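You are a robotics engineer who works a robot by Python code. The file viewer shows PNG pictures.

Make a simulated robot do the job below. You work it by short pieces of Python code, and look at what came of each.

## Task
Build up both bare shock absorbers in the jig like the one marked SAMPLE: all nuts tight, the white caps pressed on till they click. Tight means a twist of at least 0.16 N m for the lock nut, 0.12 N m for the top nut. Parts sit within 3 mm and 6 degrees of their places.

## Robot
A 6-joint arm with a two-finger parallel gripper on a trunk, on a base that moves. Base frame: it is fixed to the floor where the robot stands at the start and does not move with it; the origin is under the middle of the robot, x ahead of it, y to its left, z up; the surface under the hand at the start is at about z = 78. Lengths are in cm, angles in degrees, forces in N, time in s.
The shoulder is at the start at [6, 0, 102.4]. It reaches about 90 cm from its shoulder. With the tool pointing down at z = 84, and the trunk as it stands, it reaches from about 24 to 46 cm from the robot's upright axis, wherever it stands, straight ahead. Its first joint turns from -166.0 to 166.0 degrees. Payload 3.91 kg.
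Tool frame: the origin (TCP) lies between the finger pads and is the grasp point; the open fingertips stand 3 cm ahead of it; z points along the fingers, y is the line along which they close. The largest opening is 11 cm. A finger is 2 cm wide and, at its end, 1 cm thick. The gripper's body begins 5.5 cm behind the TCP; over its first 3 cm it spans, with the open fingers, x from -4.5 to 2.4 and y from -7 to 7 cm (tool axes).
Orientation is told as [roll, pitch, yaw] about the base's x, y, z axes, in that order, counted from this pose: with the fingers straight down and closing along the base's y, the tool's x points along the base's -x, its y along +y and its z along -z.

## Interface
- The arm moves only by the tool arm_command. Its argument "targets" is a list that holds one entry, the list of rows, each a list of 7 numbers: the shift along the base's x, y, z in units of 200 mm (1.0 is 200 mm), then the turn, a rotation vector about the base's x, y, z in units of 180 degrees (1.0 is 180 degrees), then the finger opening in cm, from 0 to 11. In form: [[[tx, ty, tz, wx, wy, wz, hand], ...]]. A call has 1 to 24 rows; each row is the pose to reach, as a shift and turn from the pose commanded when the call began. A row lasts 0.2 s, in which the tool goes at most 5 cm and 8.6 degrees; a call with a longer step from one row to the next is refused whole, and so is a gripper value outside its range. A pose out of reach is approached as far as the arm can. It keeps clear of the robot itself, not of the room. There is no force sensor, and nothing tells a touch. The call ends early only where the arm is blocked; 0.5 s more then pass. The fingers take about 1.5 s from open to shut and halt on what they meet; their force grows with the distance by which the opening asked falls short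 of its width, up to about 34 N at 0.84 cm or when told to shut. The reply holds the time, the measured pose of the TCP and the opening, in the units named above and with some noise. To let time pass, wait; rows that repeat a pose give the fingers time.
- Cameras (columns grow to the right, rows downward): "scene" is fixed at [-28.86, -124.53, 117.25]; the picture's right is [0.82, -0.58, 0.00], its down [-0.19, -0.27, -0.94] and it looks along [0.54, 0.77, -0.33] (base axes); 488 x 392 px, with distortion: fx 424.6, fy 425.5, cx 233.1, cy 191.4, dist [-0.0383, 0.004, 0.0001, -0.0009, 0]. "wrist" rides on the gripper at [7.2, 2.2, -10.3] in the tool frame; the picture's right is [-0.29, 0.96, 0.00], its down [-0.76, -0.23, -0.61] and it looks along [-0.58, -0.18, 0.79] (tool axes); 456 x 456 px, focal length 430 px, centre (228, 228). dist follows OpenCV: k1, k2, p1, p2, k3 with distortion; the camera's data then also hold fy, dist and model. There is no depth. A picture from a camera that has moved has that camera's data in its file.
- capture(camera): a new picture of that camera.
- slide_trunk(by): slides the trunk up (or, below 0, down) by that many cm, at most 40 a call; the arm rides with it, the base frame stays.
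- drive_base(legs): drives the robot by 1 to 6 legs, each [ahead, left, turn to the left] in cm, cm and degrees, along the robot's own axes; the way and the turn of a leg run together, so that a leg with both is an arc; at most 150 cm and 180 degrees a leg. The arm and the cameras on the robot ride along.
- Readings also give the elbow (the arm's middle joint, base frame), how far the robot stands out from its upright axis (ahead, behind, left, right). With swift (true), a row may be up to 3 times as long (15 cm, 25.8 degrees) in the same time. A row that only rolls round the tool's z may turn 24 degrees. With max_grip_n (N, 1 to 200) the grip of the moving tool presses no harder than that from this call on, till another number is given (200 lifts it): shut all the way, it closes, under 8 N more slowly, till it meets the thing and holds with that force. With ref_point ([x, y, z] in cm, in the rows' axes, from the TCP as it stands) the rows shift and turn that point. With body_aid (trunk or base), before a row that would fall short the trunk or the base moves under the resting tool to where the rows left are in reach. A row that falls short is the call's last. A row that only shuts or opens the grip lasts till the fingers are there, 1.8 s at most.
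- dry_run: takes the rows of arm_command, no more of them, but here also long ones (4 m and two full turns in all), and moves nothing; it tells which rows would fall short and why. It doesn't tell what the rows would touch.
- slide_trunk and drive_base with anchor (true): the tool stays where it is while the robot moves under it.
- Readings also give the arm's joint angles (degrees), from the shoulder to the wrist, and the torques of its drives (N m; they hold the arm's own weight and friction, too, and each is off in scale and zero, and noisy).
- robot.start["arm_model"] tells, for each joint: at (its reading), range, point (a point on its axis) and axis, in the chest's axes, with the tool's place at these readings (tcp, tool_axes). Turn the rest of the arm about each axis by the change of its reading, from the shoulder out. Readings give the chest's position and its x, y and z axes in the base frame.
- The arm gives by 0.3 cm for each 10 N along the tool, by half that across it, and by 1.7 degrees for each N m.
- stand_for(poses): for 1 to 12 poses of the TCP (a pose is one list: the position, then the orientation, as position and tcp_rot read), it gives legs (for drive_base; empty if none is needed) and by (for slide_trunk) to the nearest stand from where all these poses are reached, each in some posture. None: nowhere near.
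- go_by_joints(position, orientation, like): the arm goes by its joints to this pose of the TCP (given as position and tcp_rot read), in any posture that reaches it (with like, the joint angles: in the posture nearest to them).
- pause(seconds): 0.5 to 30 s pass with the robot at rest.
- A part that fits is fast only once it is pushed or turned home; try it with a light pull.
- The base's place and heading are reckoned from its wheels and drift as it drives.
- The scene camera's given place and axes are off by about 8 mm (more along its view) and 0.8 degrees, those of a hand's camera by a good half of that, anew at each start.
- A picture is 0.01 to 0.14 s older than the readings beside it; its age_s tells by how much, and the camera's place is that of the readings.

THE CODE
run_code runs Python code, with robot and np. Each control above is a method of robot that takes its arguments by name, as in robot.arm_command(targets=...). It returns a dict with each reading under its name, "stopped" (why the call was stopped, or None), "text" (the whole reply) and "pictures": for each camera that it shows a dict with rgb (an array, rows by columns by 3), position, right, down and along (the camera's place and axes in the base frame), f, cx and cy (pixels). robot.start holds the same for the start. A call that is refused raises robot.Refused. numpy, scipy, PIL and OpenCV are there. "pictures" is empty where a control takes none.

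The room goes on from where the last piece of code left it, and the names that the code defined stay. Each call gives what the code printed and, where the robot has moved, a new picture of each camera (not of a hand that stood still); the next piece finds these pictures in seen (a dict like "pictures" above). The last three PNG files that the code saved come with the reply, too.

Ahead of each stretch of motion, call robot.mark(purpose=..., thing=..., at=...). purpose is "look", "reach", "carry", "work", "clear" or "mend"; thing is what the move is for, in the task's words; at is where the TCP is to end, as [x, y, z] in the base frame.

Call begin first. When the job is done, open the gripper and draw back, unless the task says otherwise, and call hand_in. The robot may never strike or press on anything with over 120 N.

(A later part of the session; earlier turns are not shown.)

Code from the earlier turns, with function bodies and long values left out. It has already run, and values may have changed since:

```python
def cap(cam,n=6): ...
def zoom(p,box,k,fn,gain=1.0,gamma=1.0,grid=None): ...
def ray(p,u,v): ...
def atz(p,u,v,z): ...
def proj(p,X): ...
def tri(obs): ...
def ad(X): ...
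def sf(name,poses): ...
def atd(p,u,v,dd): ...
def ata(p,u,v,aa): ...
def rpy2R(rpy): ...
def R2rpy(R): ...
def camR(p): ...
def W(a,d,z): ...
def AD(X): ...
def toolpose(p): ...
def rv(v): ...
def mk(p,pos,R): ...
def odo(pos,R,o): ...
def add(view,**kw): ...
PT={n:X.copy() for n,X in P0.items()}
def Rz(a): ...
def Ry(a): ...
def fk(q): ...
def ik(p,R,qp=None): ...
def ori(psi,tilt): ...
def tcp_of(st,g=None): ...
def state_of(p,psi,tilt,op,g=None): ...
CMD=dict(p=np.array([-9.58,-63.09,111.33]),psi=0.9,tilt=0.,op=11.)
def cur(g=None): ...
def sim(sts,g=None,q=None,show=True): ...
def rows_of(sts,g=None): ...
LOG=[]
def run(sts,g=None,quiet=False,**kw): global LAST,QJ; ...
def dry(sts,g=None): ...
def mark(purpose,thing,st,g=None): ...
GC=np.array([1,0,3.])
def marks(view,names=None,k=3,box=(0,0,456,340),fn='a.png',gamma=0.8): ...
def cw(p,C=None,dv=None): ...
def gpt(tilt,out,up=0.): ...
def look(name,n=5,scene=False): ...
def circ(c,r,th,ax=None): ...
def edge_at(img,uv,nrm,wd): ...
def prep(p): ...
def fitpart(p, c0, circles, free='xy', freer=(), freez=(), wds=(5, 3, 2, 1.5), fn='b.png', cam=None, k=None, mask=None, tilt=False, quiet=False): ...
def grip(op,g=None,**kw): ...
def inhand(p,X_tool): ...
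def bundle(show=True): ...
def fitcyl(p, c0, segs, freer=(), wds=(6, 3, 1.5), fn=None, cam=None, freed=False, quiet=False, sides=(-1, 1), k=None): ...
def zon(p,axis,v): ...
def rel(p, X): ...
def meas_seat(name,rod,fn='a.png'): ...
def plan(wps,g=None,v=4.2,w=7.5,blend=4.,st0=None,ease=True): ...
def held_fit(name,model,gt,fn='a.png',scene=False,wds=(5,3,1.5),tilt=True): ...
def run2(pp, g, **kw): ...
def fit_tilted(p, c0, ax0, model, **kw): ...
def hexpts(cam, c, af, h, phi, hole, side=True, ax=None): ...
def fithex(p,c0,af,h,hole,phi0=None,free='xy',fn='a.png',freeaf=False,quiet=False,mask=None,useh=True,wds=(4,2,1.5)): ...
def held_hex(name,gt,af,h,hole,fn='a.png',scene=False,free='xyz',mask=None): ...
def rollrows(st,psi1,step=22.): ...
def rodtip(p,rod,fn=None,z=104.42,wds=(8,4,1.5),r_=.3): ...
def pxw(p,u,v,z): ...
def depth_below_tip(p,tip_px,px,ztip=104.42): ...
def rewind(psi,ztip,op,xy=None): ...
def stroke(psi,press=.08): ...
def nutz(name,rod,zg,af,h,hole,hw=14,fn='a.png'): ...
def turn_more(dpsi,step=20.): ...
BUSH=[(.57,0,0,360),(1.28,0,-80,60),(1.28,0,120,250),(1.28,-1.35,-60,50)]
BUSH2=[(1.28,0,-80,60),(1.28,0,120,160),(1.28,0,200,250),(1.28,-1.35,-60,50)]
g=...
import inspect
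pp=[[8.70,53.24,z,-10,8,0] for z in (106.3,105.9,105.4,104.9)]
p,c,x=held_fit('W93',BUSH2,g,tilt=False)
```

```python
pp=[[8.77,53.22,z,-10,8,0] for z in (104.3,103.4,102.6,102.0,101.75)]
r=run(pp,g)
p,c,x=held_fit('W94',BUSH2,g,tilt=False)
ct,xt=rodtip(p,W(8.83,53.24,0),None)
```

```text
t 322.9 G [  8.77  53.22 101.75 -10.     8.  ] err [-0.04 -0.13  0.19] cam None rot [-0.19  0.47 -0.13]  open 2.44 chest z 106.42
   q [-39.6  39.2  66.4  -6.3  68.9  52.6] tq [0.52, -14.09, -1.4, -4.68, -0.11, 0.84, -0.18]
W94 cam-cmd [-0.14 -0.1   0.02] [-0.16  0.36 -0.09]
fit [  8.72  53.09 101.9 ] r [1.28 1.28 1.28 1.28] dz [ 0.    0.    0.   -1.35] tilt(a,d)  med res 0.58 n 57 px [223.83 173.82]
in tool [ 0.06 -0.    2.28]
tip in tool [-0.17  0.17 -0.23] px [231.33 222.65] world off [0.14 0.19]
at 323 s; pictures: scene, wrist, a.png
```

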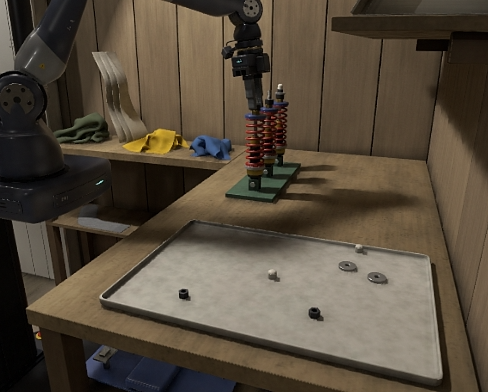

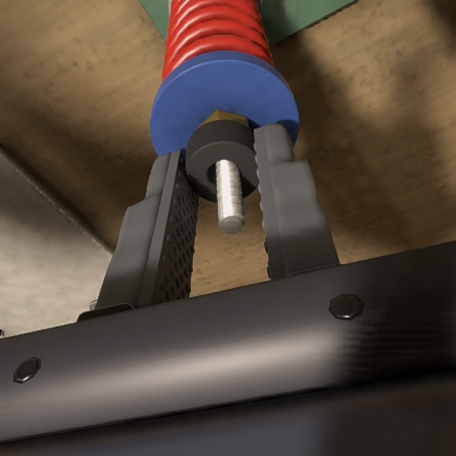

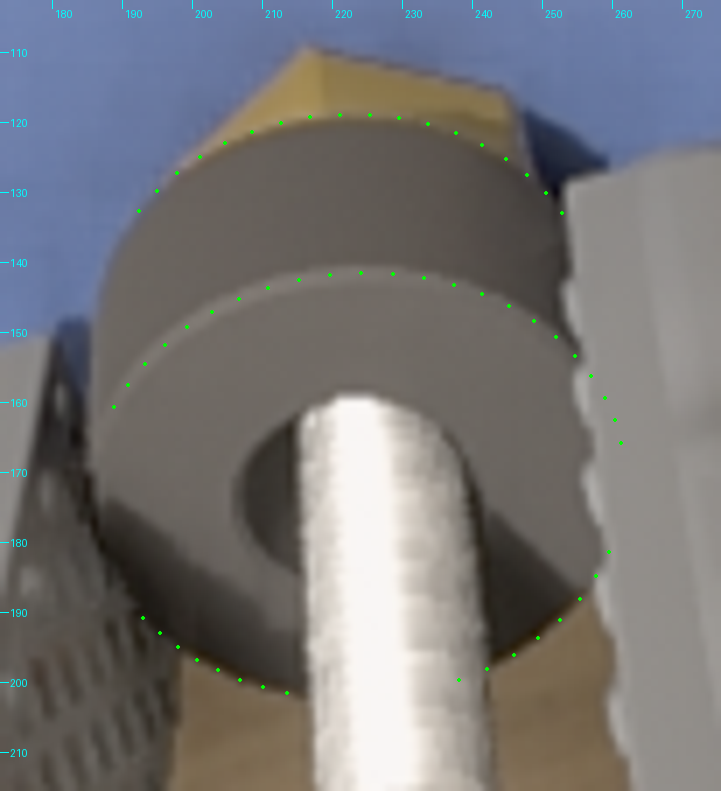

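```python
print(GC)
gw=gpt(12,.55,.3); print(gw)
st_rel=cur(gw); print(st_rel)
for psi in (-10,-5,0,5):
  for tl in (10,12,14):
    print(psi,tl,end=' '); sim([[-24.04,81.99,78.8,psi,tl,4.6],[-24.04,81.99,82,psi,tl,4.6]],gpt(tl,.55,.3))
for psi in (-10,-5,0,5):
  for tl in (20,22,24,26):
    print(psi,tl,end=' '); sim([[-26.38,87.25,78.8,psi,tl,4.6],[-26.38,87.25,82,psi,tl,4.6]],gpt(tl,.4,.3))
print([ (l['st'].round(2).tolist(),l['e'].round(2).tolist(),l['tq'][1]) for l in LOG if l['st'][2]<81][-12:])
```

```text
[1. 0. 3.]
[0.4  0.   2.82]
[  8.84  52.94 101.21 -10.     8.     0.  ]
-10 10 2 rows; q end [-0. 82. 19. -2. 69. 12.] min [-0. 82. 18. -2. 67. 12.] max [-0. 85. 19. -2. 69. 12.] min|J6| 67.0 reach 68.3 step 49.0
-10 12 2 rows; q end [-0. 80. 24. -3. 65. 12.] min [-0. 80. 23. -3. 62. 12.] max [-0. 83. 24. -3. 65. 12.] min|J6| 62.0 reach 67.5 step 44.0
-10 14 2 rows; q end [-1. 78. 28. -3. 60. 13.] min [-1. 78. 27. -3. 58. 13.] max [-1. 81. 28. -3. 60. 13.] min|J6| 58.0 reach 66.7 step 42.0
-5 10 2 rows; q end [-0. 82. 19. -1. 69.  6.] min [-0. 82. 18. -1. 67.  6.] max [-0. 85. 19. -1. 69.  6.] min|J6| 67.0 reach 68.2 step 48.0
-5 12 2 rows; q end [-0. 80. 24. -1. 64.  6.] min [-0. 80. 23. -1. 62.  6.] max [-0. 83. 24. -1. 64.  7.] min|J6| 62.0 reach 67.4 step 46.0
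-5 14 2 rows; q end [-0. 78. 28. -2. 60.  7.] min [-0. 78. 27. -2. 58.  7.] max [-0. 81. 28. -2. 60.  7.] min|J6| 58.0 reach 66.6 step 46.0
0 10 2 rows; q end [ 0. 82. 19. -0. 69.  1.] min [ 0. 82. 18. -0. 67.  1.] max [ 0. 85. 19. -0. 69.  1.] min|J6| 67.0 reach 68.2 step 52.0
0 12 2 rows; q end [ 0. 80. 24. -0. 64.  1.] min [ 0. 80. 23. -0. 62.  1.] max [ 0. 83. 24. -0. 64.  1.] min|J6| 62.0 reach 67.4 step 52.0
0 14 2 rows; q end [ 0. 78. 28. -0. 60.  1.] min [ 0. 78. 27. -0. 58.  1.] max [ 0. 81. 28. -0. 60.  1.] min|J6| 58.0 reach 66.6 step 52.0
5 10 2 rows; q end [ 1. 82. 19.  1. 69. -5.] min [ 1. 82. 18.  1. 67. -5.] max [ 1. 85. 19.  1. 69. -5.] min|J6| 67.0 reach 68.2 step 57.0
5 12 2 rows; q end [ 1. 80. 24.  1. 64. -5.] min [ 1. 80. 23.  1. 62. -5.] max [ 1. 83. 24.  1. 64. -5.] min|J6| 62.0 reach 67.4 step 58.0
5 14 2 rows; q end [ 1. 78. 28.  1. 60. -5.] min [ 1. 78. 27.  1. 58. -5.] max [ 1. 81. 28.  1. 60. -5.] min|J6| 58.0 reach 66.6 step 58.0
-10 20 2 rows; q end [ 1. 89.  6. -4. 65. 11.] min [ 1. 89.  4. -4. 64. 11.] max [ 1. 93.  6. -4. 65. 11.] min|J6| 64.0 reach 69.8 step 62.0
-10 22 2 rows; q end [ 1. 86. 13. -4. 59. 11.] min [ 1. 86. 12. -4. 57. 11.] max [ 1. 89. 13. -4. 59. 12.] min|J6| 57.0 reach 69.0 step 55.0
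-10 24 2 rows; q end [ 1. 83. 19. -5. 54. 12.] min [ 1. 83. 17. -5. 52. 12.] max [ 1. 87. 19. -5. 54. 12.] min|J6| 52.0 reach 68.3 step 49.0
-10 26 2 rows; q end [ 1. 81. 23. -6. 50. 13.] min [ 1. 81. 22. -6. 48. 13.] max [ 1. 85. 23. -6. 50. 13.] min|J6| 48.0 reach 67.6 step 46.0
-5 20 2 rows; q end [ 2. 88.  7. -2. 65.  5.] min [ 2. 88.  5. -2. 63.  5.] max [ 2. 92.  7. -2. 65.  5.] min|J6| 63.0 reach 69.7 step 61.0
-5 22 2 rows; q end [ 2. 85. 14. -2. 59.  5.] min [ 2. 85. 13. -2. 57.  5.] max [ 2. 89. 14. -2. 59.  5.] min|J6| 57.0 reach 69.0 step 54.0
-5 24 2 rows; q end [ 2. 83. 19. -2. 54.  5.] min [ 2. 83. 18. -2. 52.  5.] max [ 2. 86. 19. -2. 54.  5.] min|J6| 52.0 reach 68.2 step 48.0
-5 26 2 rows; q end [ 2. 81. 24. -3. 49.  6.] min [ 2. 81. 23. -3. 47.  6.] max [ 2. 85. 24. -3. 49.  6.] min|J6| 47.0 reach 67.5 step 47.0
0 20 2 rows; q end [ 2. 88.  7.  0. 64. -1.] min [ 2. 88.  5.  0. 63. -1.] max [ 2. 92.  7.  0. 64. -1.] min|J6| 63.0 reach 69.7 step 61.0
0 22 2 rows; q end [ 2. 85. 14.  1. 58. -1.] min [ 2. 85. 13.  1. 57. -1.] max [ 2. 89. 14.  1. 58. -1.] min|J6| 57.0 reach 68.9 step 54.0
0 24 2 rows; q end [ 2. 83. 20.  1. 53. -2.] min [ 2. 83. 18.  1. 51. -2.] max [ 2. 86. 20.  1. 53. -2.] min|J6| 51.0 reach 68.2 step 54.0
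0 26 2 rows; q end [ 2. 81. 24.  1. 49. -2.] min [ 2. 81. 23.  1. 47. -2.] max [ 2. 84. 24.  1. 49. -2.] min|J6| 47.0 reach 67.5 step 54.0
5 20 2 rows; q end [ 3. 89.  7.  3. 65. -7.] min [ 3. 89.  5.  3. 63. -8.] max [ 3. 92.  7.  3. 65. -7.] min|J6| 63.0 reach 69.7 step 62.0
5 22 2 rows; q end [ 3. 85. 14.  3. 59. -8.] min [ 3. 85. 12.  3. 57. -8.] max [ 3. 89. 14.  3. 59. -8.] min|J6| 57.0 reach 69.0 step 61.0
5 24 2 rows; q end [ 3. 83. 19.  3. 54. -8.] min [ 3. 83. 18.  3. 52. -9.] max [ 3. 86. 19.  4. 54. -8.] min|J6| 52.0 reach 68.3 step 61.0
5 26 2 rows; q end [ 3. 81. 24.  4. 49. -9.] min [ 3. 81. 22.  4. 47. -9.] max [ 3. 85. 24.  4. 49. -9.] min|J6| 47.0 reach 67.5 step 62.0
[([-36.9, 61.14, 79.2, -45.0, 42.0, 4.0], [0.11, 0.07, -0.1], np.float64(-16.75)), ([-36.9, 61.14, 79.2, -45.0, 42.0, 0.0], [0.1, 0.05, -0.07], np.float64(-16.41)), ([-22.57, 72.2, 78.72, 0.0, 0.0, 6.8], [-0.04, -0.12, 0.07], np.float64(-23.1)), ([-22.57, 72.2, 78.72, 0.0, 0.0, 0.0], [0.06, 0.04, 0.23], np.float64(-21.19)), ([-46.72, 79.77, 78.52, -47.3, 15.0, 2.7], [-0.0, -0.02, -0.14], np.float64(-25.92)), ([-46.72, 79.77, 78.52, -47.3, 15.0, 0.0], [-0.03, -0.06, -0.12], np.float64(-25.68)), ([-36.89, 86.53, 78.56, 6.8, 26.0, 3.0], [0.17, 0.15, -0.01], np.float64(-25.7)), ([-36.89, 86.53, 78.56, 6.8, 26.0, 0.0], [0.16, 0.12, -0.01], np.float64(-24.63)), ([-46.24, 57.9, 78.68, -85.0, 0.0, 3.6], [-0.04, -0.05, -0.04], np.float64(-19.94)), ([-46.24, 57.9, 78.68, -85.0, 0.0, 0.0], [-0.0, -0.02, 0.01], np.float64(-18.48)), ([-37.18, 78.97, 78.65, -58.0, 8.0, 3.5], [0.16, 0.05, -0.04], np.float64(-25.13)), ([-37.18, 78.97, 78.65, -58.0, 8.0, 0.0], [0.14, 0.06, -0.01], np.float64(-23.32))]
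at 323 s; pictures: none, as the robot has not moved
```

```python
st=cur(g); up=st.copy(); up[2]=107.4; up[5]=4.4
mark('clear','bush',up,g)
grip(3.6,g,quiet=True)
s0=cur(g)
pp=plan([up],g,v=3.5); run(pp,g,quiet=True)
g=gpt(12,.5,0.)
hov=[-24.1,81.9,81.0,0,12,4.4]
mark('reach','washer',[-24.1,81.9,78.55,0,12,4.4],g)
pp=plan([[-3,55,107,-10,8,4.4],[-22,79,88,0,12,4.4],hov],g,v=4.5,blend=[6,4]); print(len(pp)); sim(pp,g)
r=run(pp,g)
p=look('W95',scene=True)
zoom(p,(150,70,310,230),5,'c.png',gamma=.7,grid=10)
```

```text
16
16 rows; q end [ 0. 80. 24. -0. 64.  1.] min [-38.  31.  24.  -6.  61.   1.] max [ 0. 80. 71. -0. 77. 50.] min|J6| 61.0 reach 67.2 step 8.0
t 329.4 G [-24.1  81.9  81.    0.   12. ] err [ 0.03  0.18 -0.08] cam None rot [ 0.2  -0.1  -0.02]  open 4.44 chest z 106.36
   q [ 0.1 80.2 24.3 -0.3 63.6  0.9] tq [-1.05, -25.26, -1.32, -7.5, 0.04, -0.14, -0.1]
W95 cam-cmd [ 0.09 -0.02 -0.17] [ 0.08 -0.21  0.08]
at 329 s; pictures: scene, wrist, c.png
```

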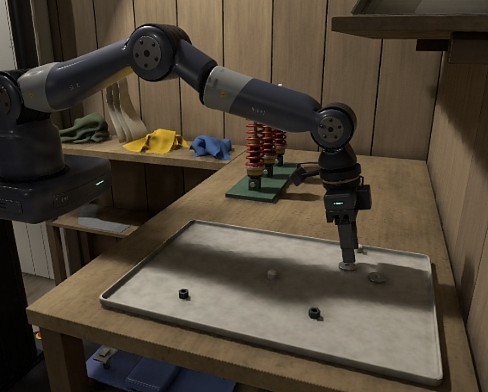

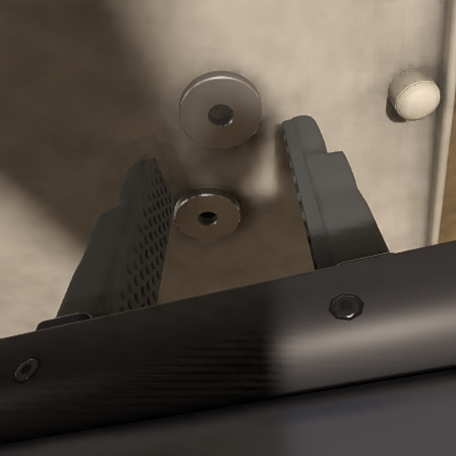

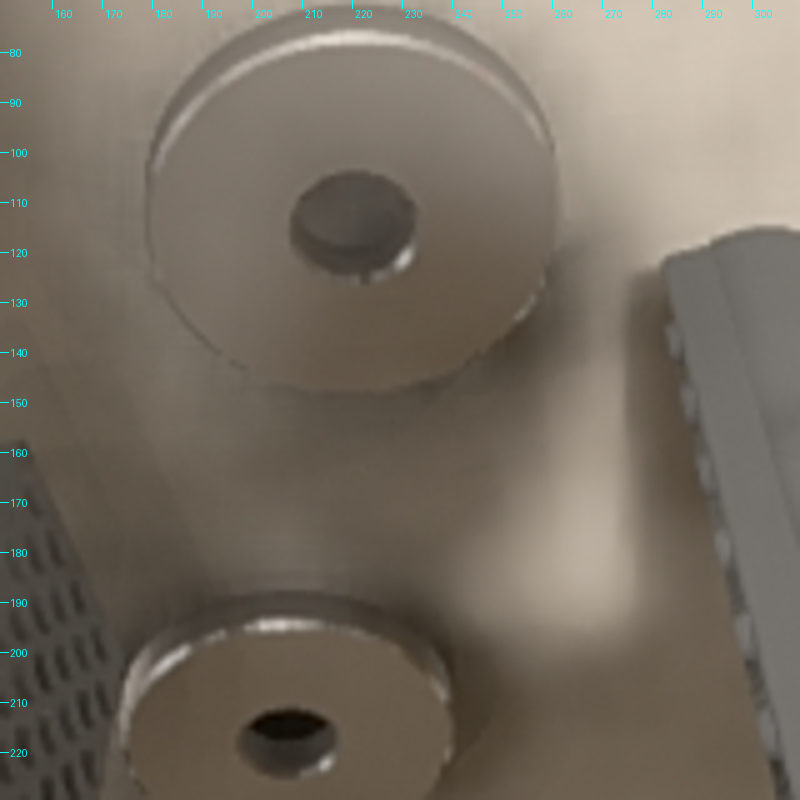

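```python
WASH=[(1.6,0,0,360),(.5,0,0,360),(1.6,-.45,-60,60)]
c1,rs,zs,px=fitpart(p,PT['w1'],WASH,free='xy',freer=(0,1,2),freez=(2,),fn='a.png',wds=(6,4,2,1.5)); print(rel(p,c1))
c2,rs2,zs2,px=fitpart(p,PT['w2'],WASH,free='xy',freer=(0,1,2),freez=(2,),fn='b.png',wds=(6,4,2,1.5)); print(rel(p,c2))
zoom(p,(375,50,455,135),10,'c.png',gamma=.8,grid=10)
```

```text
fit [-23.93  81.95  78.79] r [1.58 0.46 1.57] dz [ 0.    0.   -0.37] tilt(a,d)  med res 0.18 n 139 px [220.23 114.39]
[-23.98  81.88  78.91]
fit [-26.25  87.21  78.79] r [1.59 0.45 1.46] dz [ 0.    0.   -0.16] tilt(a,d)  med res 0.3 n 140 px [206.88 217.67]
[-26.3   87.14  78.92]
at 329 s; pictures: a.png, b.png, c.png
```

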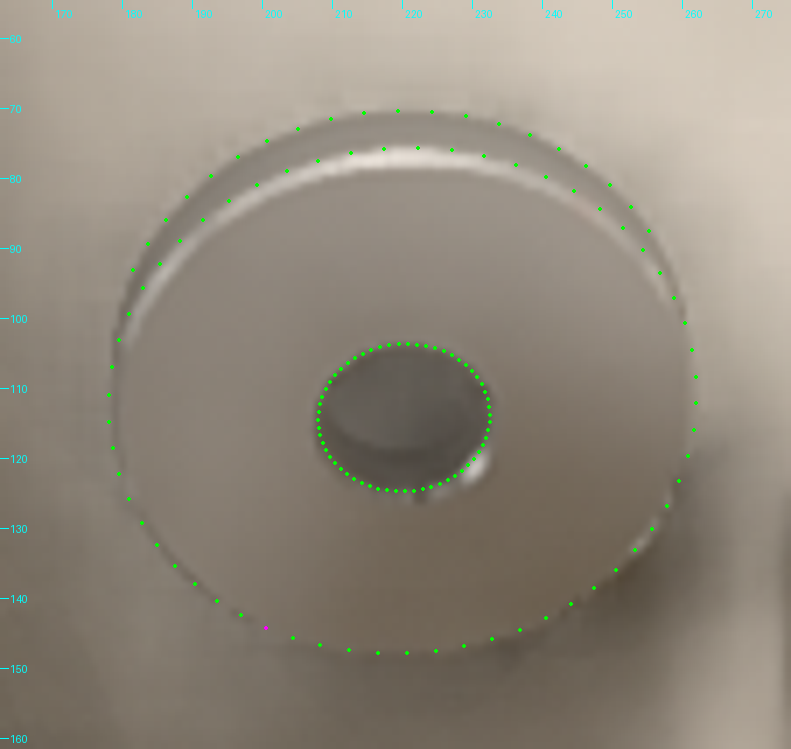

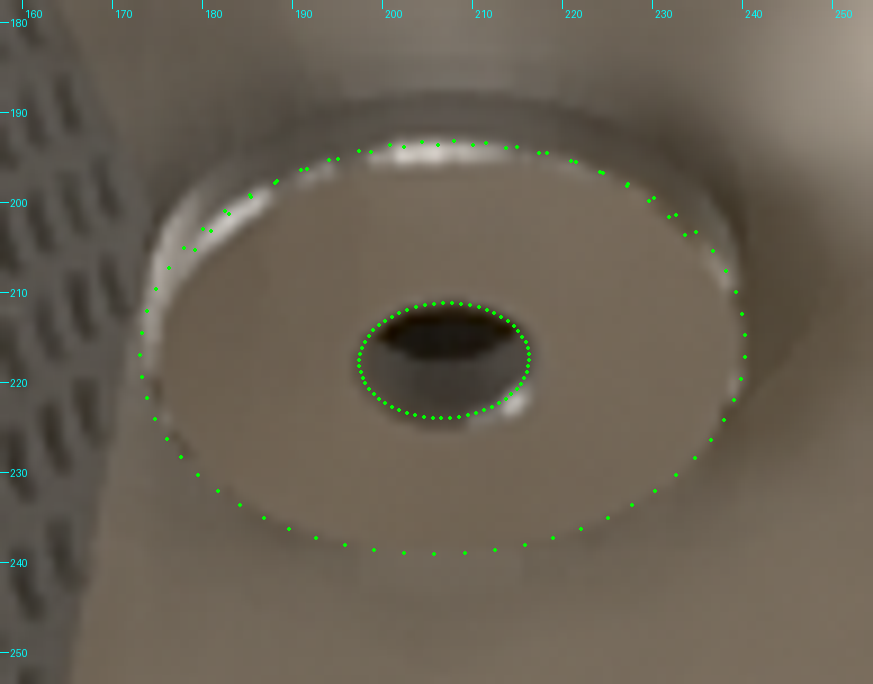

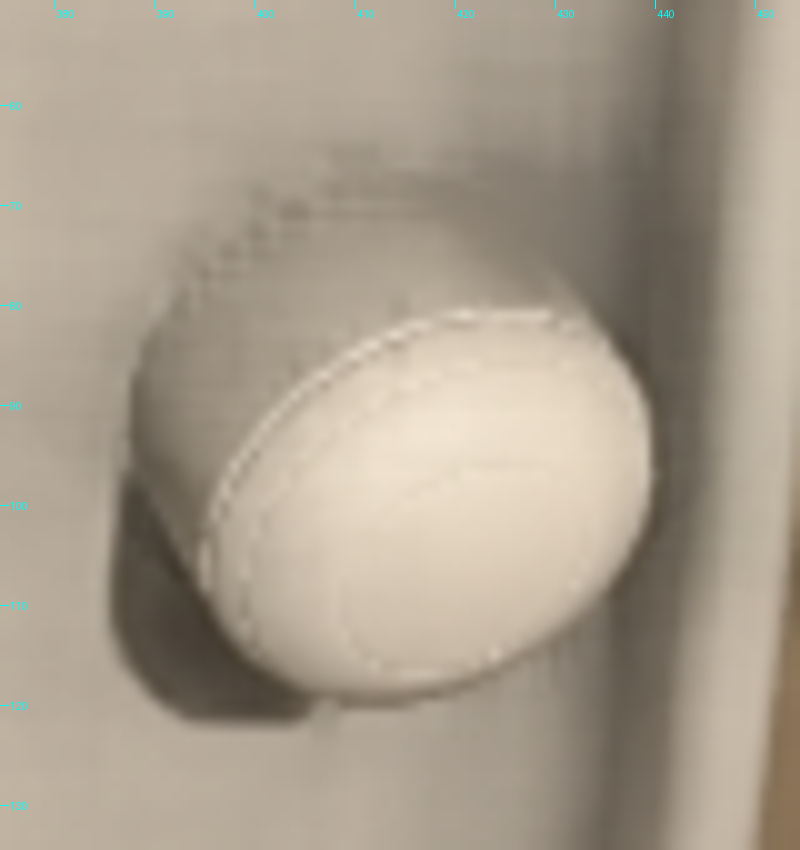

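```python
pp=[[-23.97,81.93,z,0,12,4.4] for z in (80.3,79.4,78.8,78.55,78.46)]
r=run(pp,g)
p=look('W96')
c1,rs,zs,px=fitpart(p,c1,WASH,free='xy',freer=(0,1,2),freez=(2,),fn='a.png',wds=(6,4,2,1.5),mask=lambda uv:(uv[:,0]>172)&(uv[:,0]<275)); print(rel(p,c1)); t_,R_=p['tool']; print(R_.T@(c1-t_))
zoom(p,(120,90,330,250),4,'c.png',gamma=.6,grid=10)
```

```text
t 330.7 G [-23.97  81.93  78.46   0.    12.  ] err [-0.14 -0.07 -0.07] cam None rot [ 0.2  -0.1  -0.02]  open 4.44 chest z 106.36
   q [ 0.  82.5 23.7 -0.3 61.8  1. ] tq [-0.71, -24.73, -1.35, -7.68, 0.08, -0.19, -0.15]
W96 cam-cmd [ 0.04 -0.13 -0.04] [ 0.18 -0.23  0.08]
fit [-23.99  81.77  78.79] r [1.57 0.44 1.57] dz [ 0.  0. -0.] tilt(a,d)  med res 0.13 n 139 px [221.31 156.74]
[-23.93  81.88  78.85]
[0.48 0.04 2.72]
at 331 s; pictures: scene, wrist, a.png, c.png
```

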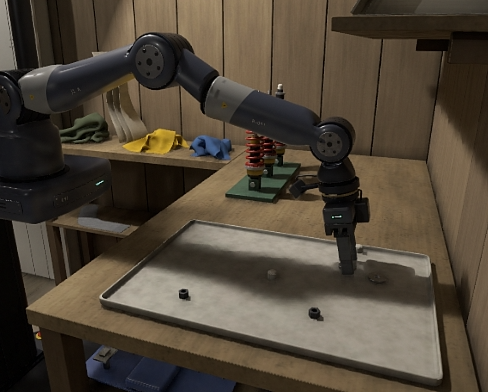

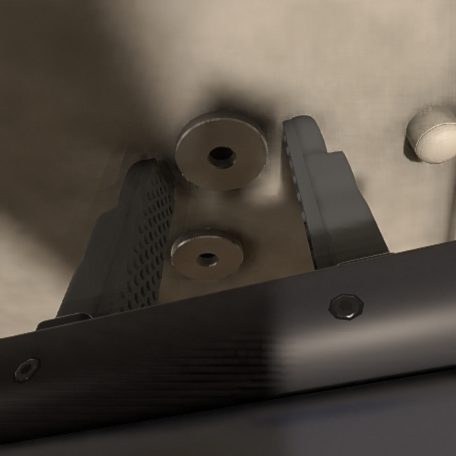

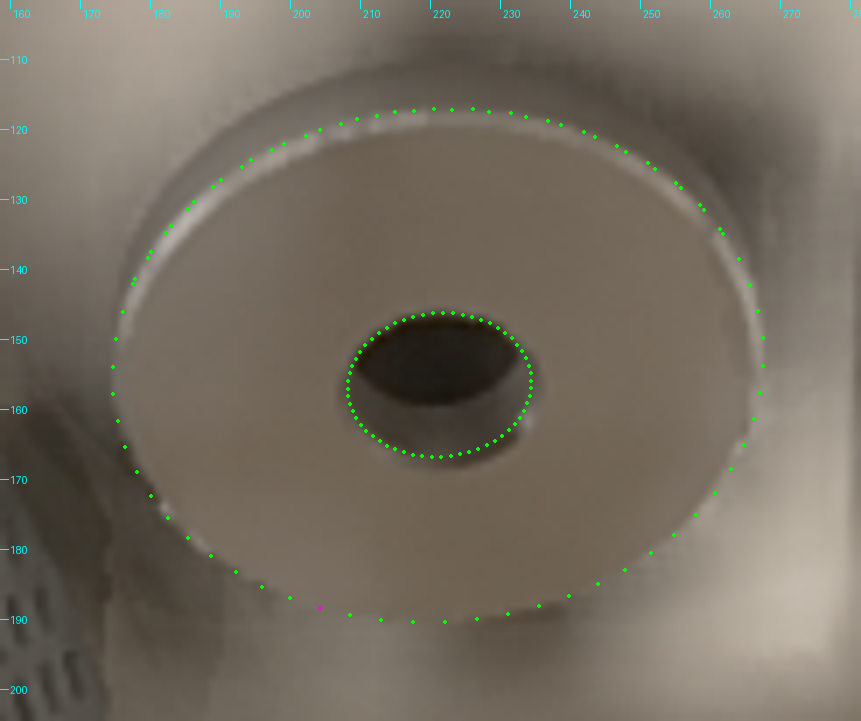

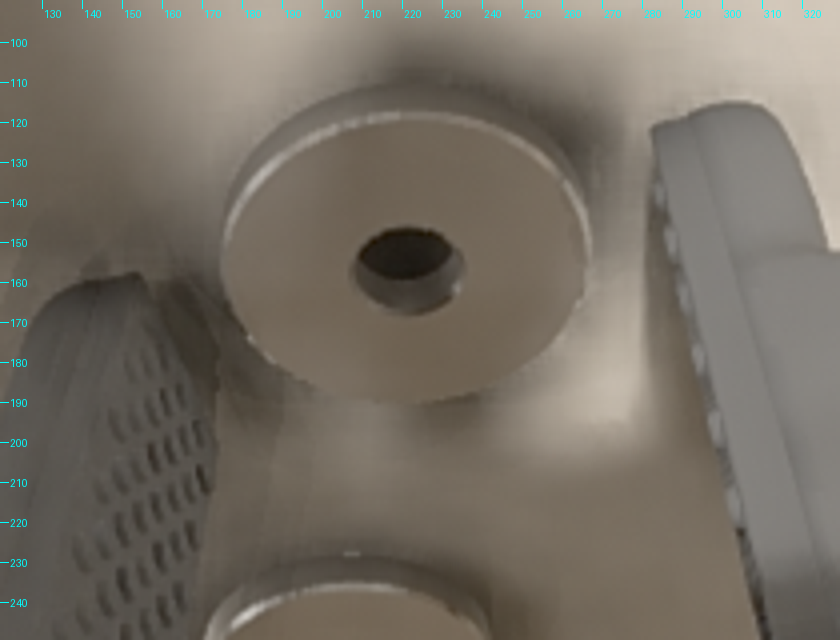

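```python
r=run([[-23.95,81.93,78.39,0,12,3.8]],g,quiet=True,max_grip_n=20)
r=grip(0,g,max_grip_n=20)
p=look('W97')
c1,rs,zs,px=fitpart(p,c1,WASH[:2],free='xyz',freer=(1,),fn='a.png',wds=(6,4,2,1.5),mask=lambda uv:(uv[:,0]>180)&(uv[:,0]<262)); t_,R_=p['tool']; print(R_.T@(c1-t_))
zoom(p,(120,90,330,250),4,'c.png',gamma=.6,grid=10)
```

```text
t 332.2 G [-23.95  81.93  78.39   0.    12.  ] err [0.09 0.01 0.11] cam None rot [-0.1 -0.   0. ]  open 3.06 chest z 106.35
   q [ 0.  82.5 23.9 -0.2 61.4  0.9] tq [-0.9, -24.86, -1.49, -8.42, -0.01, 0.0, -0.12]
W97 cam-cmd [-0.09  0.12  0.07] [-0.17 -0.05  0.01]
fit [-23.93  82.02  78.83] r [1.6  0.45] dz [0 0] tilt(a,d)  med res 0.16 n 100 px [221.49 157.7 ]
[0.42 0.02 2.77]
at 332 s; pictures: scene, wrist, a.png, c.png
```

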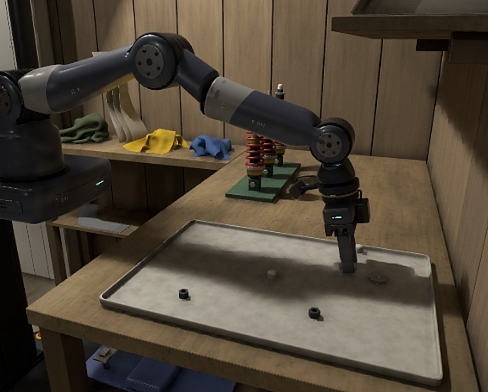

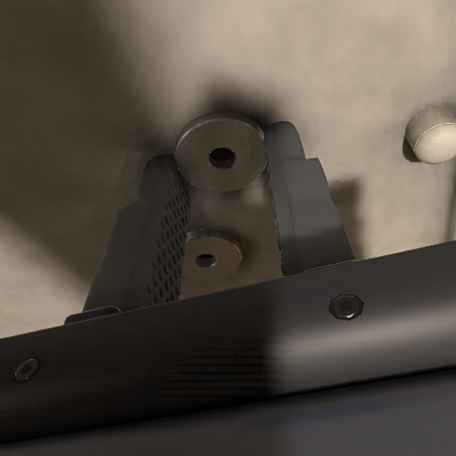

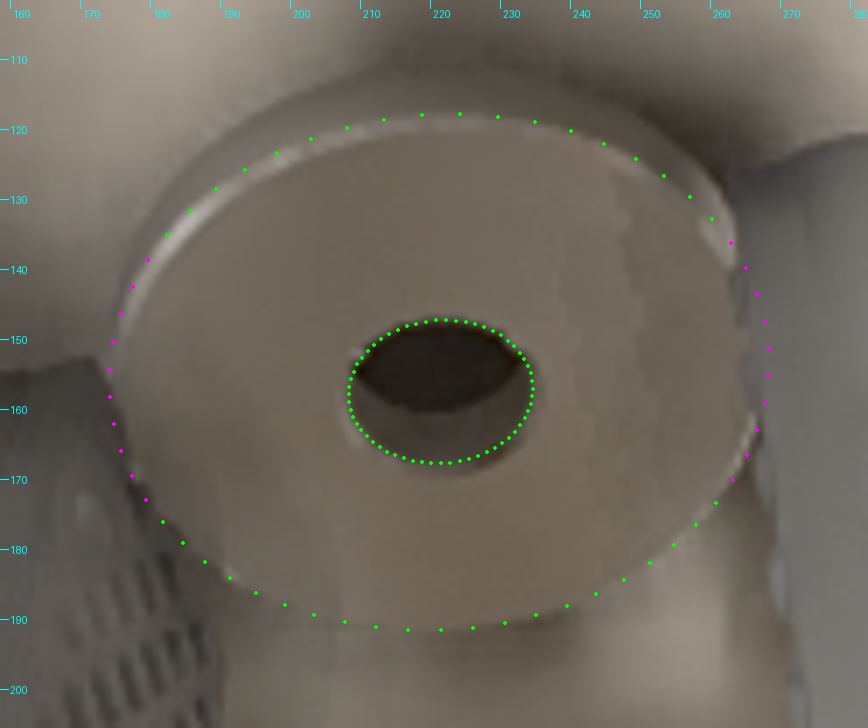

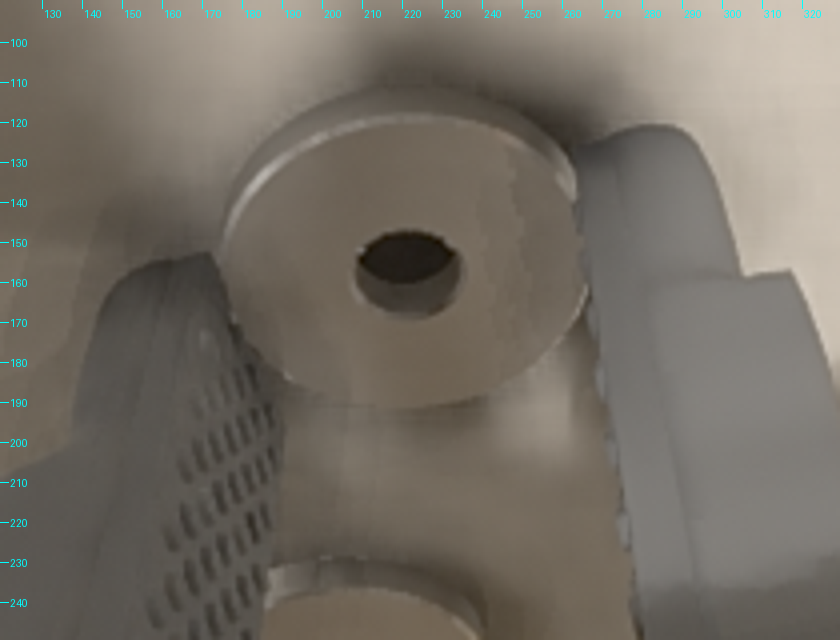

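```python
g=np.array([0.42,0.02,2.77]); s0=cur(g); print(s0)
print([ (l['st'].round(2).tolist(),l['e'].round(2).tolist()) for l in LOG if 20<l['st'][0]<23 and l['st'][4]>1][-14:])
for psi in (0,10,20):
    pp=plan([[s0[0],s0[1]-.5,86,0,12,0],[-4,56,109,psi,12,0],[21.3,53.1,108.5,psi,12,0],[21.3,53.1,106.2,psi,12,0]],g,v=4.6,blend=[4,6,1.5]); sim(pp,g)
```

```text
[-23.93  81.95  78.74   0.    12.     0.  ]
[([21.23, 53.24, 103.1, 0.0, 42.0, 0.0], [0.05, -0.17, -0.2]), ([21.25, 53.26, 98.3, 0.0, 42.0, 0.0], [0.02, 0.1, 0.07]), ([21.25, 53.28, 91.45, 0.0, 42.0, 0.0], [0.07, -0.21, 0.09]), ([21.25, 53.28, 91.45, 0.0, 42.0, 4.0], [0.02, -0.21, 0.11]), ([21.32, 53.23, 105.5, 0.0, 35.0, 0.0], [0.16, 0.12, -0.01]), ([21.27, 53.22, 87.5, 0.0, 35.0, 0.0], [-0.02, 0.04, -0.03]), ([21.27, 53.23, 86.35, 0.0, 35.0, 0.0], [0.03, -0.02, 0.04]), ([21.27, 53.23, 86.35, 0.0, 35.0, 6.8], [0.11, 0.2, 0.12]), ([21.3, 53.15, 106.8, 15.0, 26.0, 0.0], [0.08, 0.1, 0.02]), ([21.3, 53.17, 104.35, 15.0, 26.0, 0.0], [-0.06, -0.0, -0.0]), ([21.3, 53.28, 100.9, 15.0, 26.0, 0.0], [-0.08, -0.21, 0.79]), ([21.34, 53.1, 101.3, 15.0, 28.0, 0.0], [-0.05, -0.16, -0.05]), ([21.34, 53.1, 100.92, 15.0, 28.0, 0.0], [0.06, -0.12, 0.22]), ([21.34, 53.1, 100.92, 15.0, 28.0, 3.2], [-0.03, -0.09, -0.03])]
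19 rows; q end [-49.  51.  39.  -9.  83.  51.] min [-49.  28.  24.  -9.  59.   1.] max [ 0. 81. 72. -0. 86. 51.] min|J6| 59.0 reach 67.2 step 10.0
19 rows; q end [-49.  50.  40.  -8.  81.  40.] min [-49.  28.  24.  -8.  59.   1.] max [ 0. 81. 73. -0. 83. 40.] min|J6| 59.0 reach 67.2 step 10.0
19 rows; q end [-48.  49.  42.  -6.  79.  30.] min [-48.  28.  24.  -6.  59.   0.] max [ 0. 81. 73. -0. 81. 30.] min|J6| 59.0 reach 67.2 step 10.0
at 332 s; pictures: none, as the robot has not moved
```

```python
mark('carry','washer',[21.3,53.1,102.25,10,12,0],g)
pp=plan([[s0[0],s0[1]-.5,86,0,12,0],[-4,56,109,10,12,0],[21.25,53.1,108.8,10,12,0],[21.25,53.1,106.0,10,12,0]],g,v=4.5,blend=[4,6,1.5]); sim(pp,g)
r=run(pp,g)
p=look('W98')
t_,R_=p['tool']
c1,rs,zs,px=fitpart(p,t_+R_@g,WASH[:2],free='xyz',freer=(1,),fn='a.png',wds=(4,2,1.5),mask=lambda uv:(uv[:,0]>180)&(uv[:,0]<262),tilt=True); print(R_.T@(c1-t_))
zoom(p,(140,20,310,220),4,'c.png',gamma=.6,grid=10)
```

```text
20 rows; q end [-49.  50.  41.  -8.  80.  40.] min [-49.  28.  24.  -8.  59.   1.] max [ 0. 81. 73. -0. 83. 40.] min|J6| 59.0 reach 67.2 step 9.0
t 337.3 G [ 21.25  53.1  106.    10.    12.  ] err [0.09 0.06 0.14] cam None rot [-0.2   0.03 -0.1 ]  open 3.05 chest z 106.31
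   q [-48.8  49.6  40.7  -7.9  80.5  40.5] tq [-0.34, -20.96, -1.18, -8.26, 0.06, -0.14, -0.19]
W98 cam-cmd [0.07 0.05 0.13] [-0.12 -0.09 -0.03]
fit [ 21.32  53.21 106.07] r [1.6  0.45] dz [0 0] tilt(a,d) [-0.53 -0.53] med res 0.12 n 100 px [221.3 157.6]
[0.39 0.01 2.84]
at 337 s; pictures: scene, wrist, a.png, c.png
```

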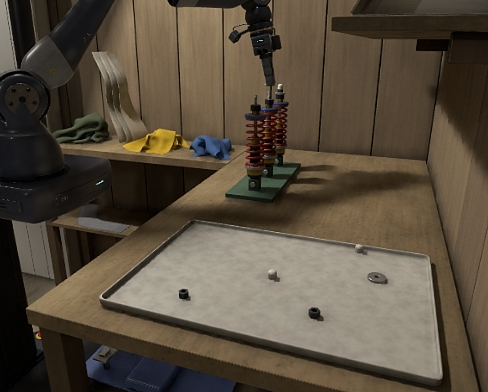

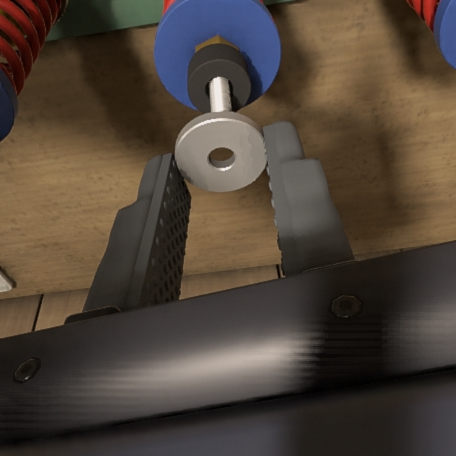

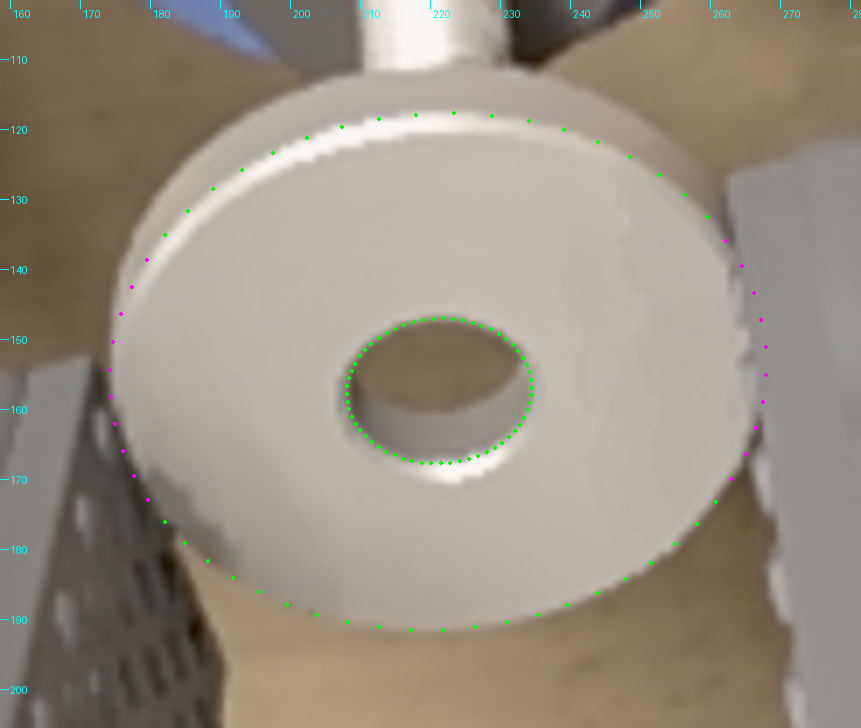

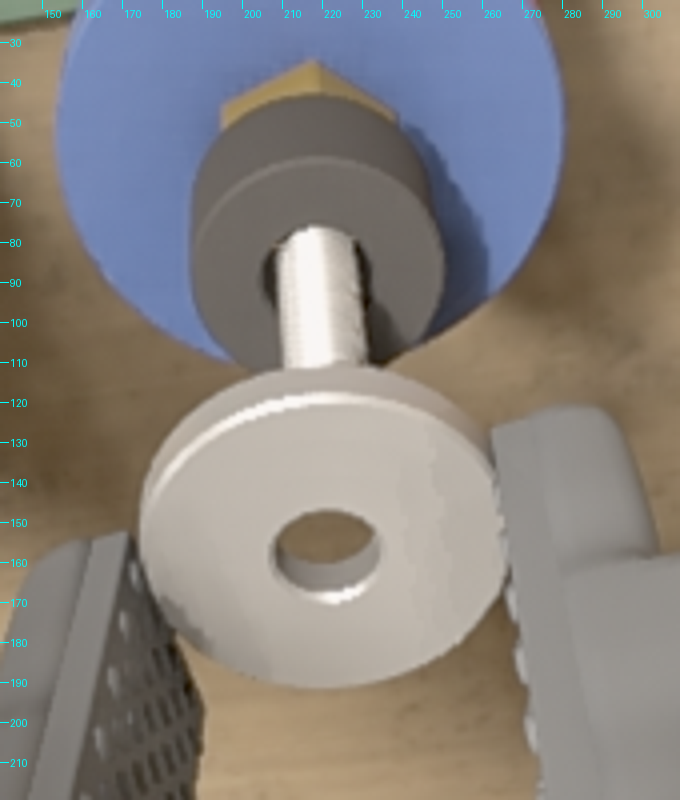

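```python
M0=W(21.31,53.15,0)
cc,n=fitcyl(p,M0,[(.4,102.0,103.1)],freer=(0,),fn='a.png')
cb,_,_,_=fitpart(p,[M0[0],M0[1],101.8],[(1.28,0,-120,120),(1.28,-1.35,-60,60)],free='xy',freer=(0,1),fn='b.png')
cp,_,_,_=fitpart(p,[M0[0],M0[1],99.46],[(3.0,0,50,140),(3.0,0,-140,-50)],free='xy',freer=(0,1),fn='c.png',wds=(10,5,2,1.5))
print('washer',AD(c1),rel(p,c1)); print(rel(p,cb),rel(p,cp))
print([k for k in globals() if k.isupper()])
```

```text
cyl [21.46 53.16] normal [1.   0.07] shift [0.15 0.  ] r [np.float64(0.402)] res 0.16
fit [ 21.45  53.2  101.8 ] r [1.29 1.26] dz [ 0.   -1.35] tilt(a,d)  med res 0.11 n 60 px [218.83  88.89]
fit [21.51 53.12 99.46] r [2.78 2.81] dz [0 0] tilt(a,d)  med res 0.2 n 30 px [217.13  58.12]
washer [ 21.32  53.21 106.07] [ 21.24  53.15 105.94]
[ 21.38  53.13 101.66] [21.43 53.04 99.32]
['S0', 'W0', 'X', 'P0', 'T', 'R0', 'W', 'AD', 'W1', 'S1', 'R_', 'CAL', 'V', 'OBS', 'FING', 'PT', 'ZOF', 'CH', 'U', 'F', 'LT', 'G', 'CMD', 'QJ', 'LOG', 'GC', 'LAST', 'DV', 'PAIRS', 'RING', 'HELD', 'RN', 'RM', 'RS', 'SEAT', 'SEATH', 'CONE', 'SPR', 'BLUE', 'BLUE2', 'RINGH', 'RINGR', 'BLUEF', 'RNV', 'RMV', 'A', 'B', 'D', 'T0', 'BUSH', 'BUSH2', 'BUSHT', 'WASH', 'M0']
at 337 s; pictures: a.png, b.png, c.png
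```

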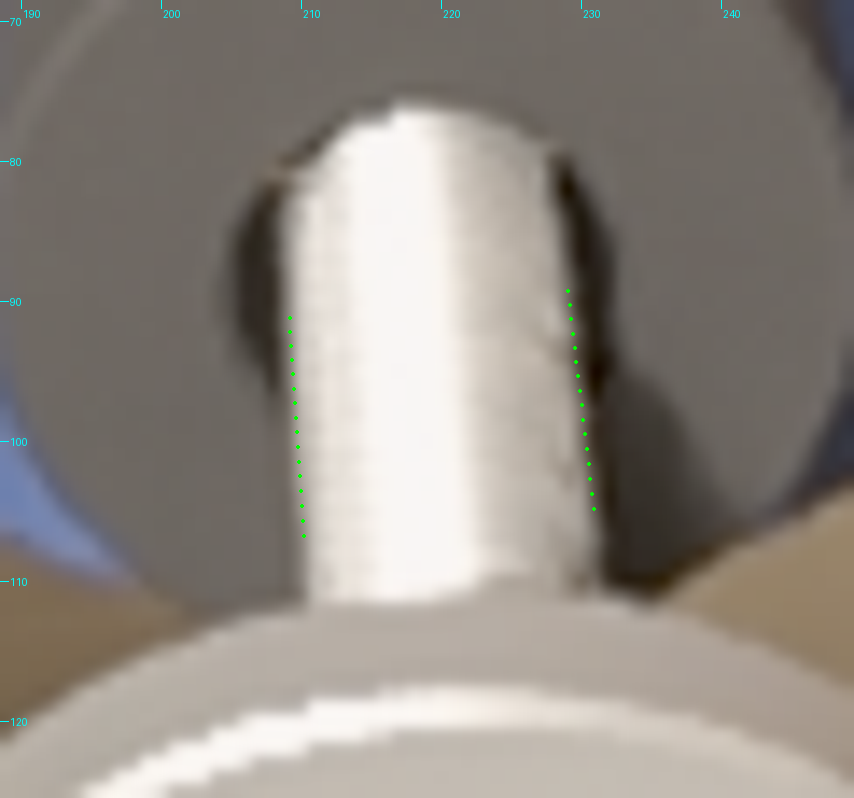

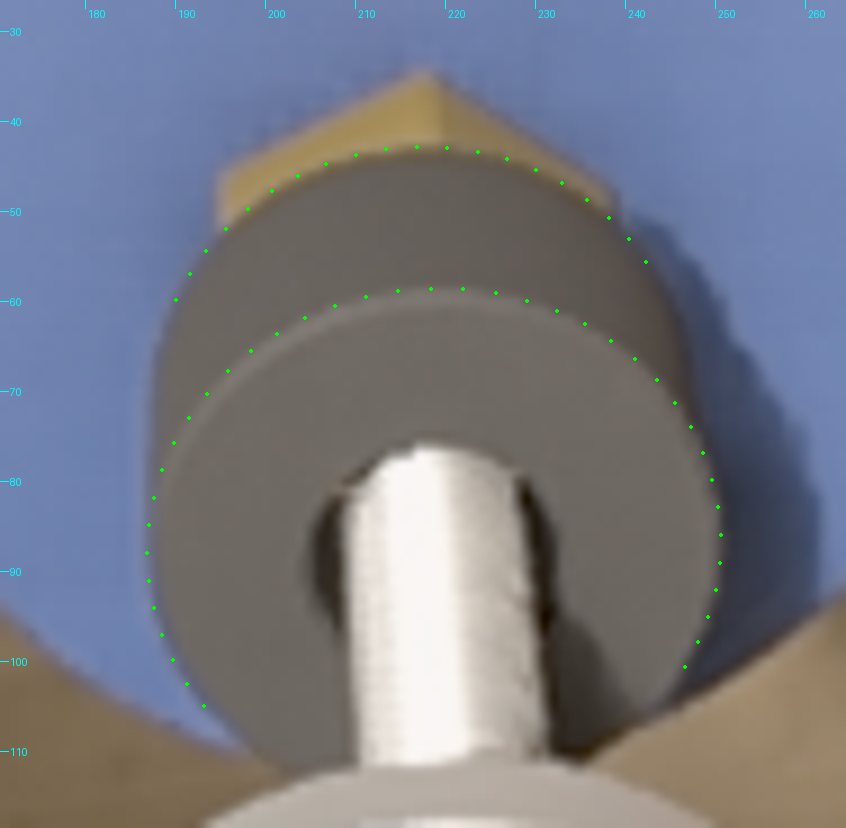

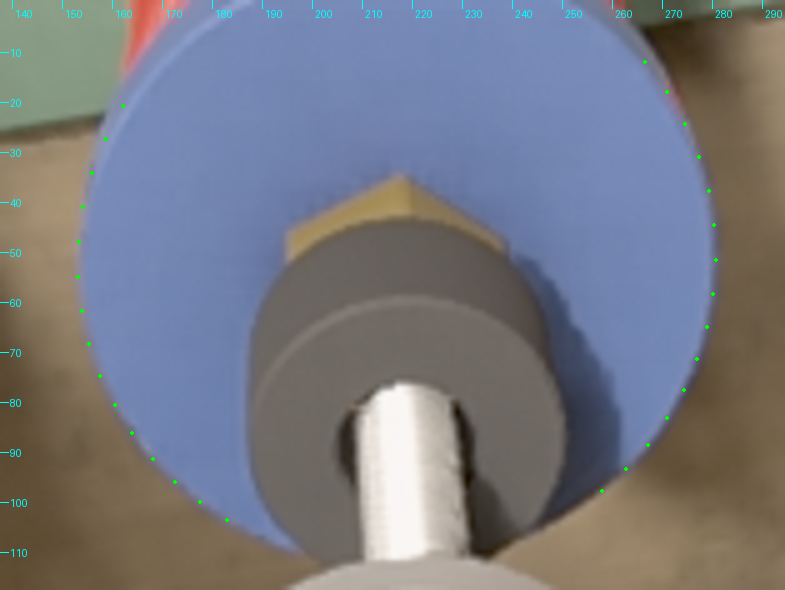

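```python
pp=[[21.38,53.05,z,10,12,0] for z in (105.6,105.2,104.95)]
r=run(pp,g)
p=look('W99'); t_,R_=p['tool']
cc,n=fitcyl(p,W(21.4,53.1,0),[(.4,102.0,102.5)],fn=None)
cb,_,_,_=fitpart(p,[cc[0],cc[1],101.8],[(1.28,0,-100,100),(1.26,-1.35,-60,60)],free='xy',fn='b.png')
print('washer',AD(t_+R_@g))
zoom(p,(195,135,245,180),16,'c.png',gamma=1,grid=5)
```

```text
t 338.3 G [ 21.38  53.05 104.95  10.    12.  ] err [-0.05  0.   -0.01] cam None rot [-0.2   0.03 -0.1 ]  open 3.05 chest z 106.31
   q [-49.1  50.   42.1  -8.   78.7  41. ] tq [-0.2, -20.16, -1.38, -8.81, -0.05, -0.14, -0.19]
W99 cam-cmd [ 0.15 -0.08  0.04] [-0.19 -0.21 -0.08]
cyl [21.36 53.1 ] normal [1.   0.07] shift [-0.04  0.  ] r [] res 0.33
fit [ 21.34  53.24 101.8 ] r [1.28 1.26] dz [ 0.   -1.35] tilt(a,d)  med res 0.32 n 53 px [215.66 109.71]
washer [ 21.43  53.02 104.97]
at 338 s; pictures: scene, wrist, b.png, c.png
```

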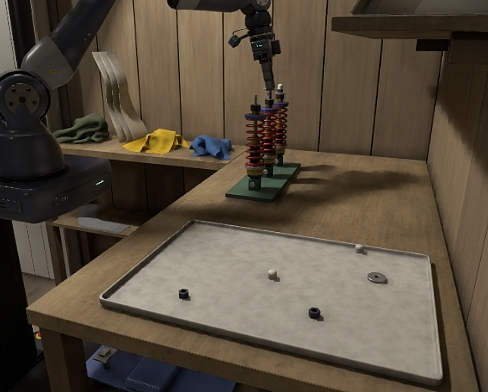

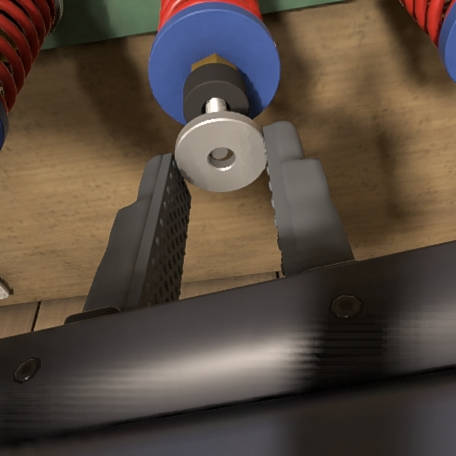

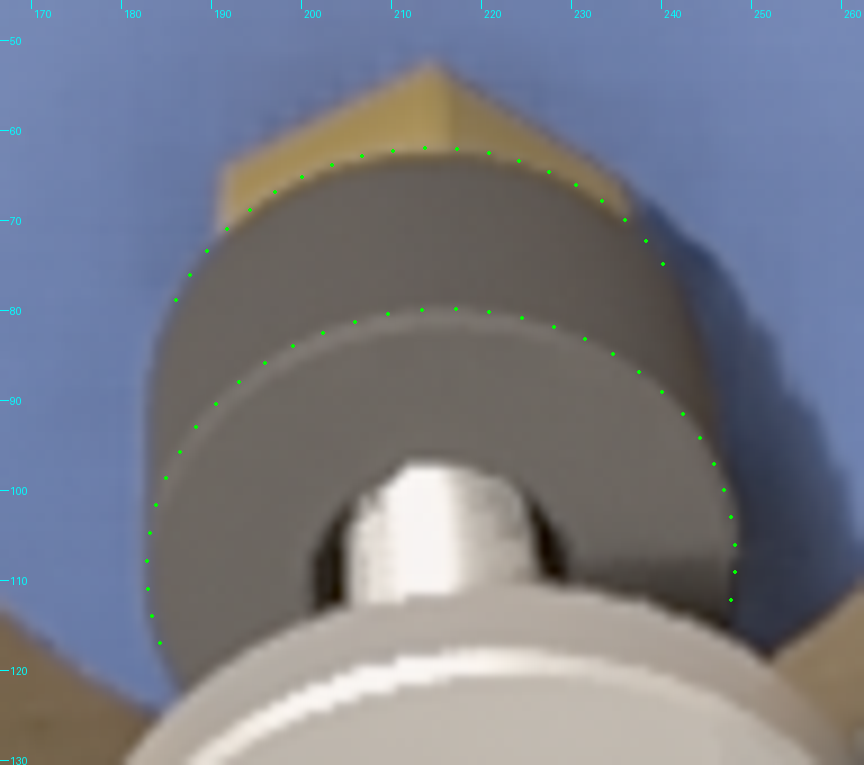

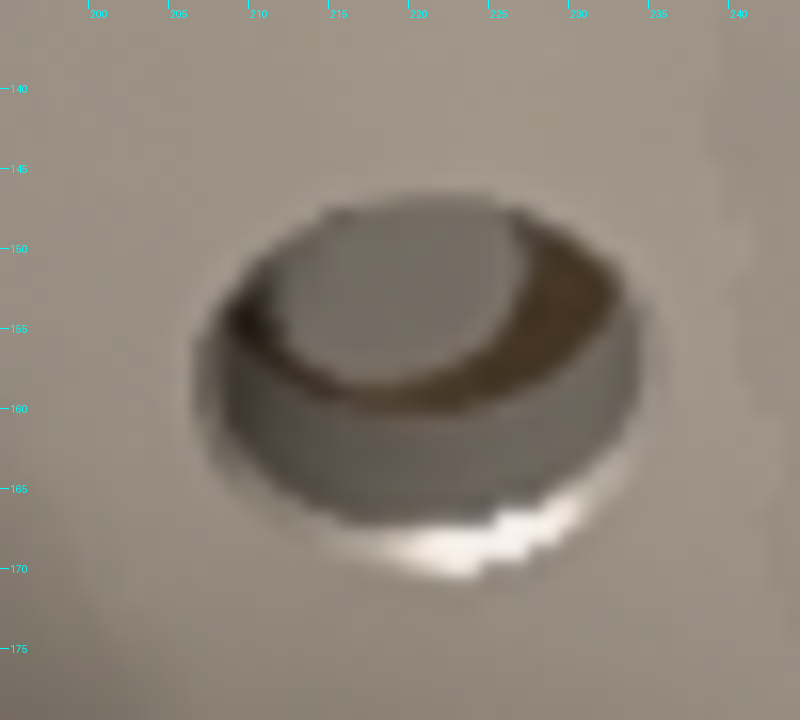

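```python
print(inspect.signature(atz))
cam=cw(p)
ct,_,_,px=fitpart(p,atz(cam,(219,151.8),104.42),[(.3,0,70,290)],wds=(2,1.5),fn='a.png')
print(AD(ct)-AD(t_+R_@g), AD(ct)-AD(t_+R_@[.39,.01,2.84]))
```

```text
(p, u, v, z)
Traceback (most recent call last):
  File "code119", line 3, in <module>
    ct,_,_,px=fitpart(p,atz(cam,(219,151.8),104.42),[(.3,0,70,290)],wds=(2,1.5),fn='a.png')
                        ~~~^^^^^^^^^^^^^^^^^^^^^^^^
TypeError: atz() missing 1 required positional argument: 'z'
at 338 s; pictures: none, as the robot has not moved
```

```python
ct,_,_,px=fitpart(p,atz(cam,219,151.8,104.42),[(.3,0,70,290)],wds=(2,1.5),fn='a.png')
print(AD(ct)-AD(t_+R_@g), AD(ct)-AD(t_+R_@[.39,.01,2.84]))
```

```text
fit [ 21.34  53.19 104.42] r [0.3] dz [0] tilt(a,d)  med res 0.16 n 36 px [218.79 151.68]
[-0.09  0.18 -0.55] [-0.08  0.13 -0.48]
at 338 s; pictures: a.png
```

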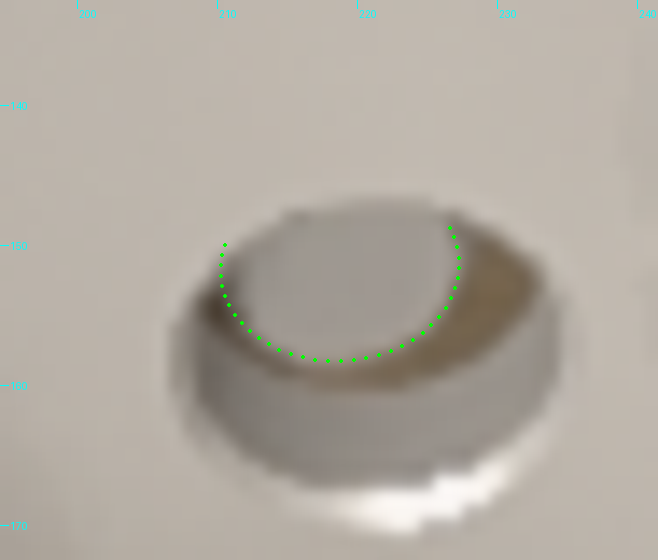

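```python
pp=[[21.33,53.14,z,10,12,0] for z in (104.93,104.8,104.6,104.4,104.2)]
r=run(pp,g)
p=look('W100'); t_,R_=p['tool']
c1,rs,zs,px=fitpart(p,t_+R_@g,WASH[:1],free='xyz',fn='a.png',wds=(4,2,1.5),mask=lambda uv:(uv[:,0]>180)&(uv[:,0]<262),tilt=True); print(R_.T@(c1-t_))
```

```text
t 339.6 G [ 21.33  53.14 104.2   10.    12.  ] err [-0.03 -0.03 -0.06] cam None rot [-0.2   0.03 -0.1 ]  open 3.05 chest z 106.3
   q [-48.9  50.2  43.   -8.   77.6  41. ] tq [-0.71, -20.66, -1.46, -8.65, -0.11, -0.11, -0.14]
W100 cam-cmd [ 0.12 -0.05  0.01] [-0.16 -0.1   0.01]
fit [ 21.37  53.2  104.07] r [1.6] dz [0] tilt(a,d) [-0.48 -0.92] med res 0.06 n 40 px [221.38 157.59]
[ 0.36 -0.    2.89]
at 340 s; pictures: scene, wrist, a.png
```

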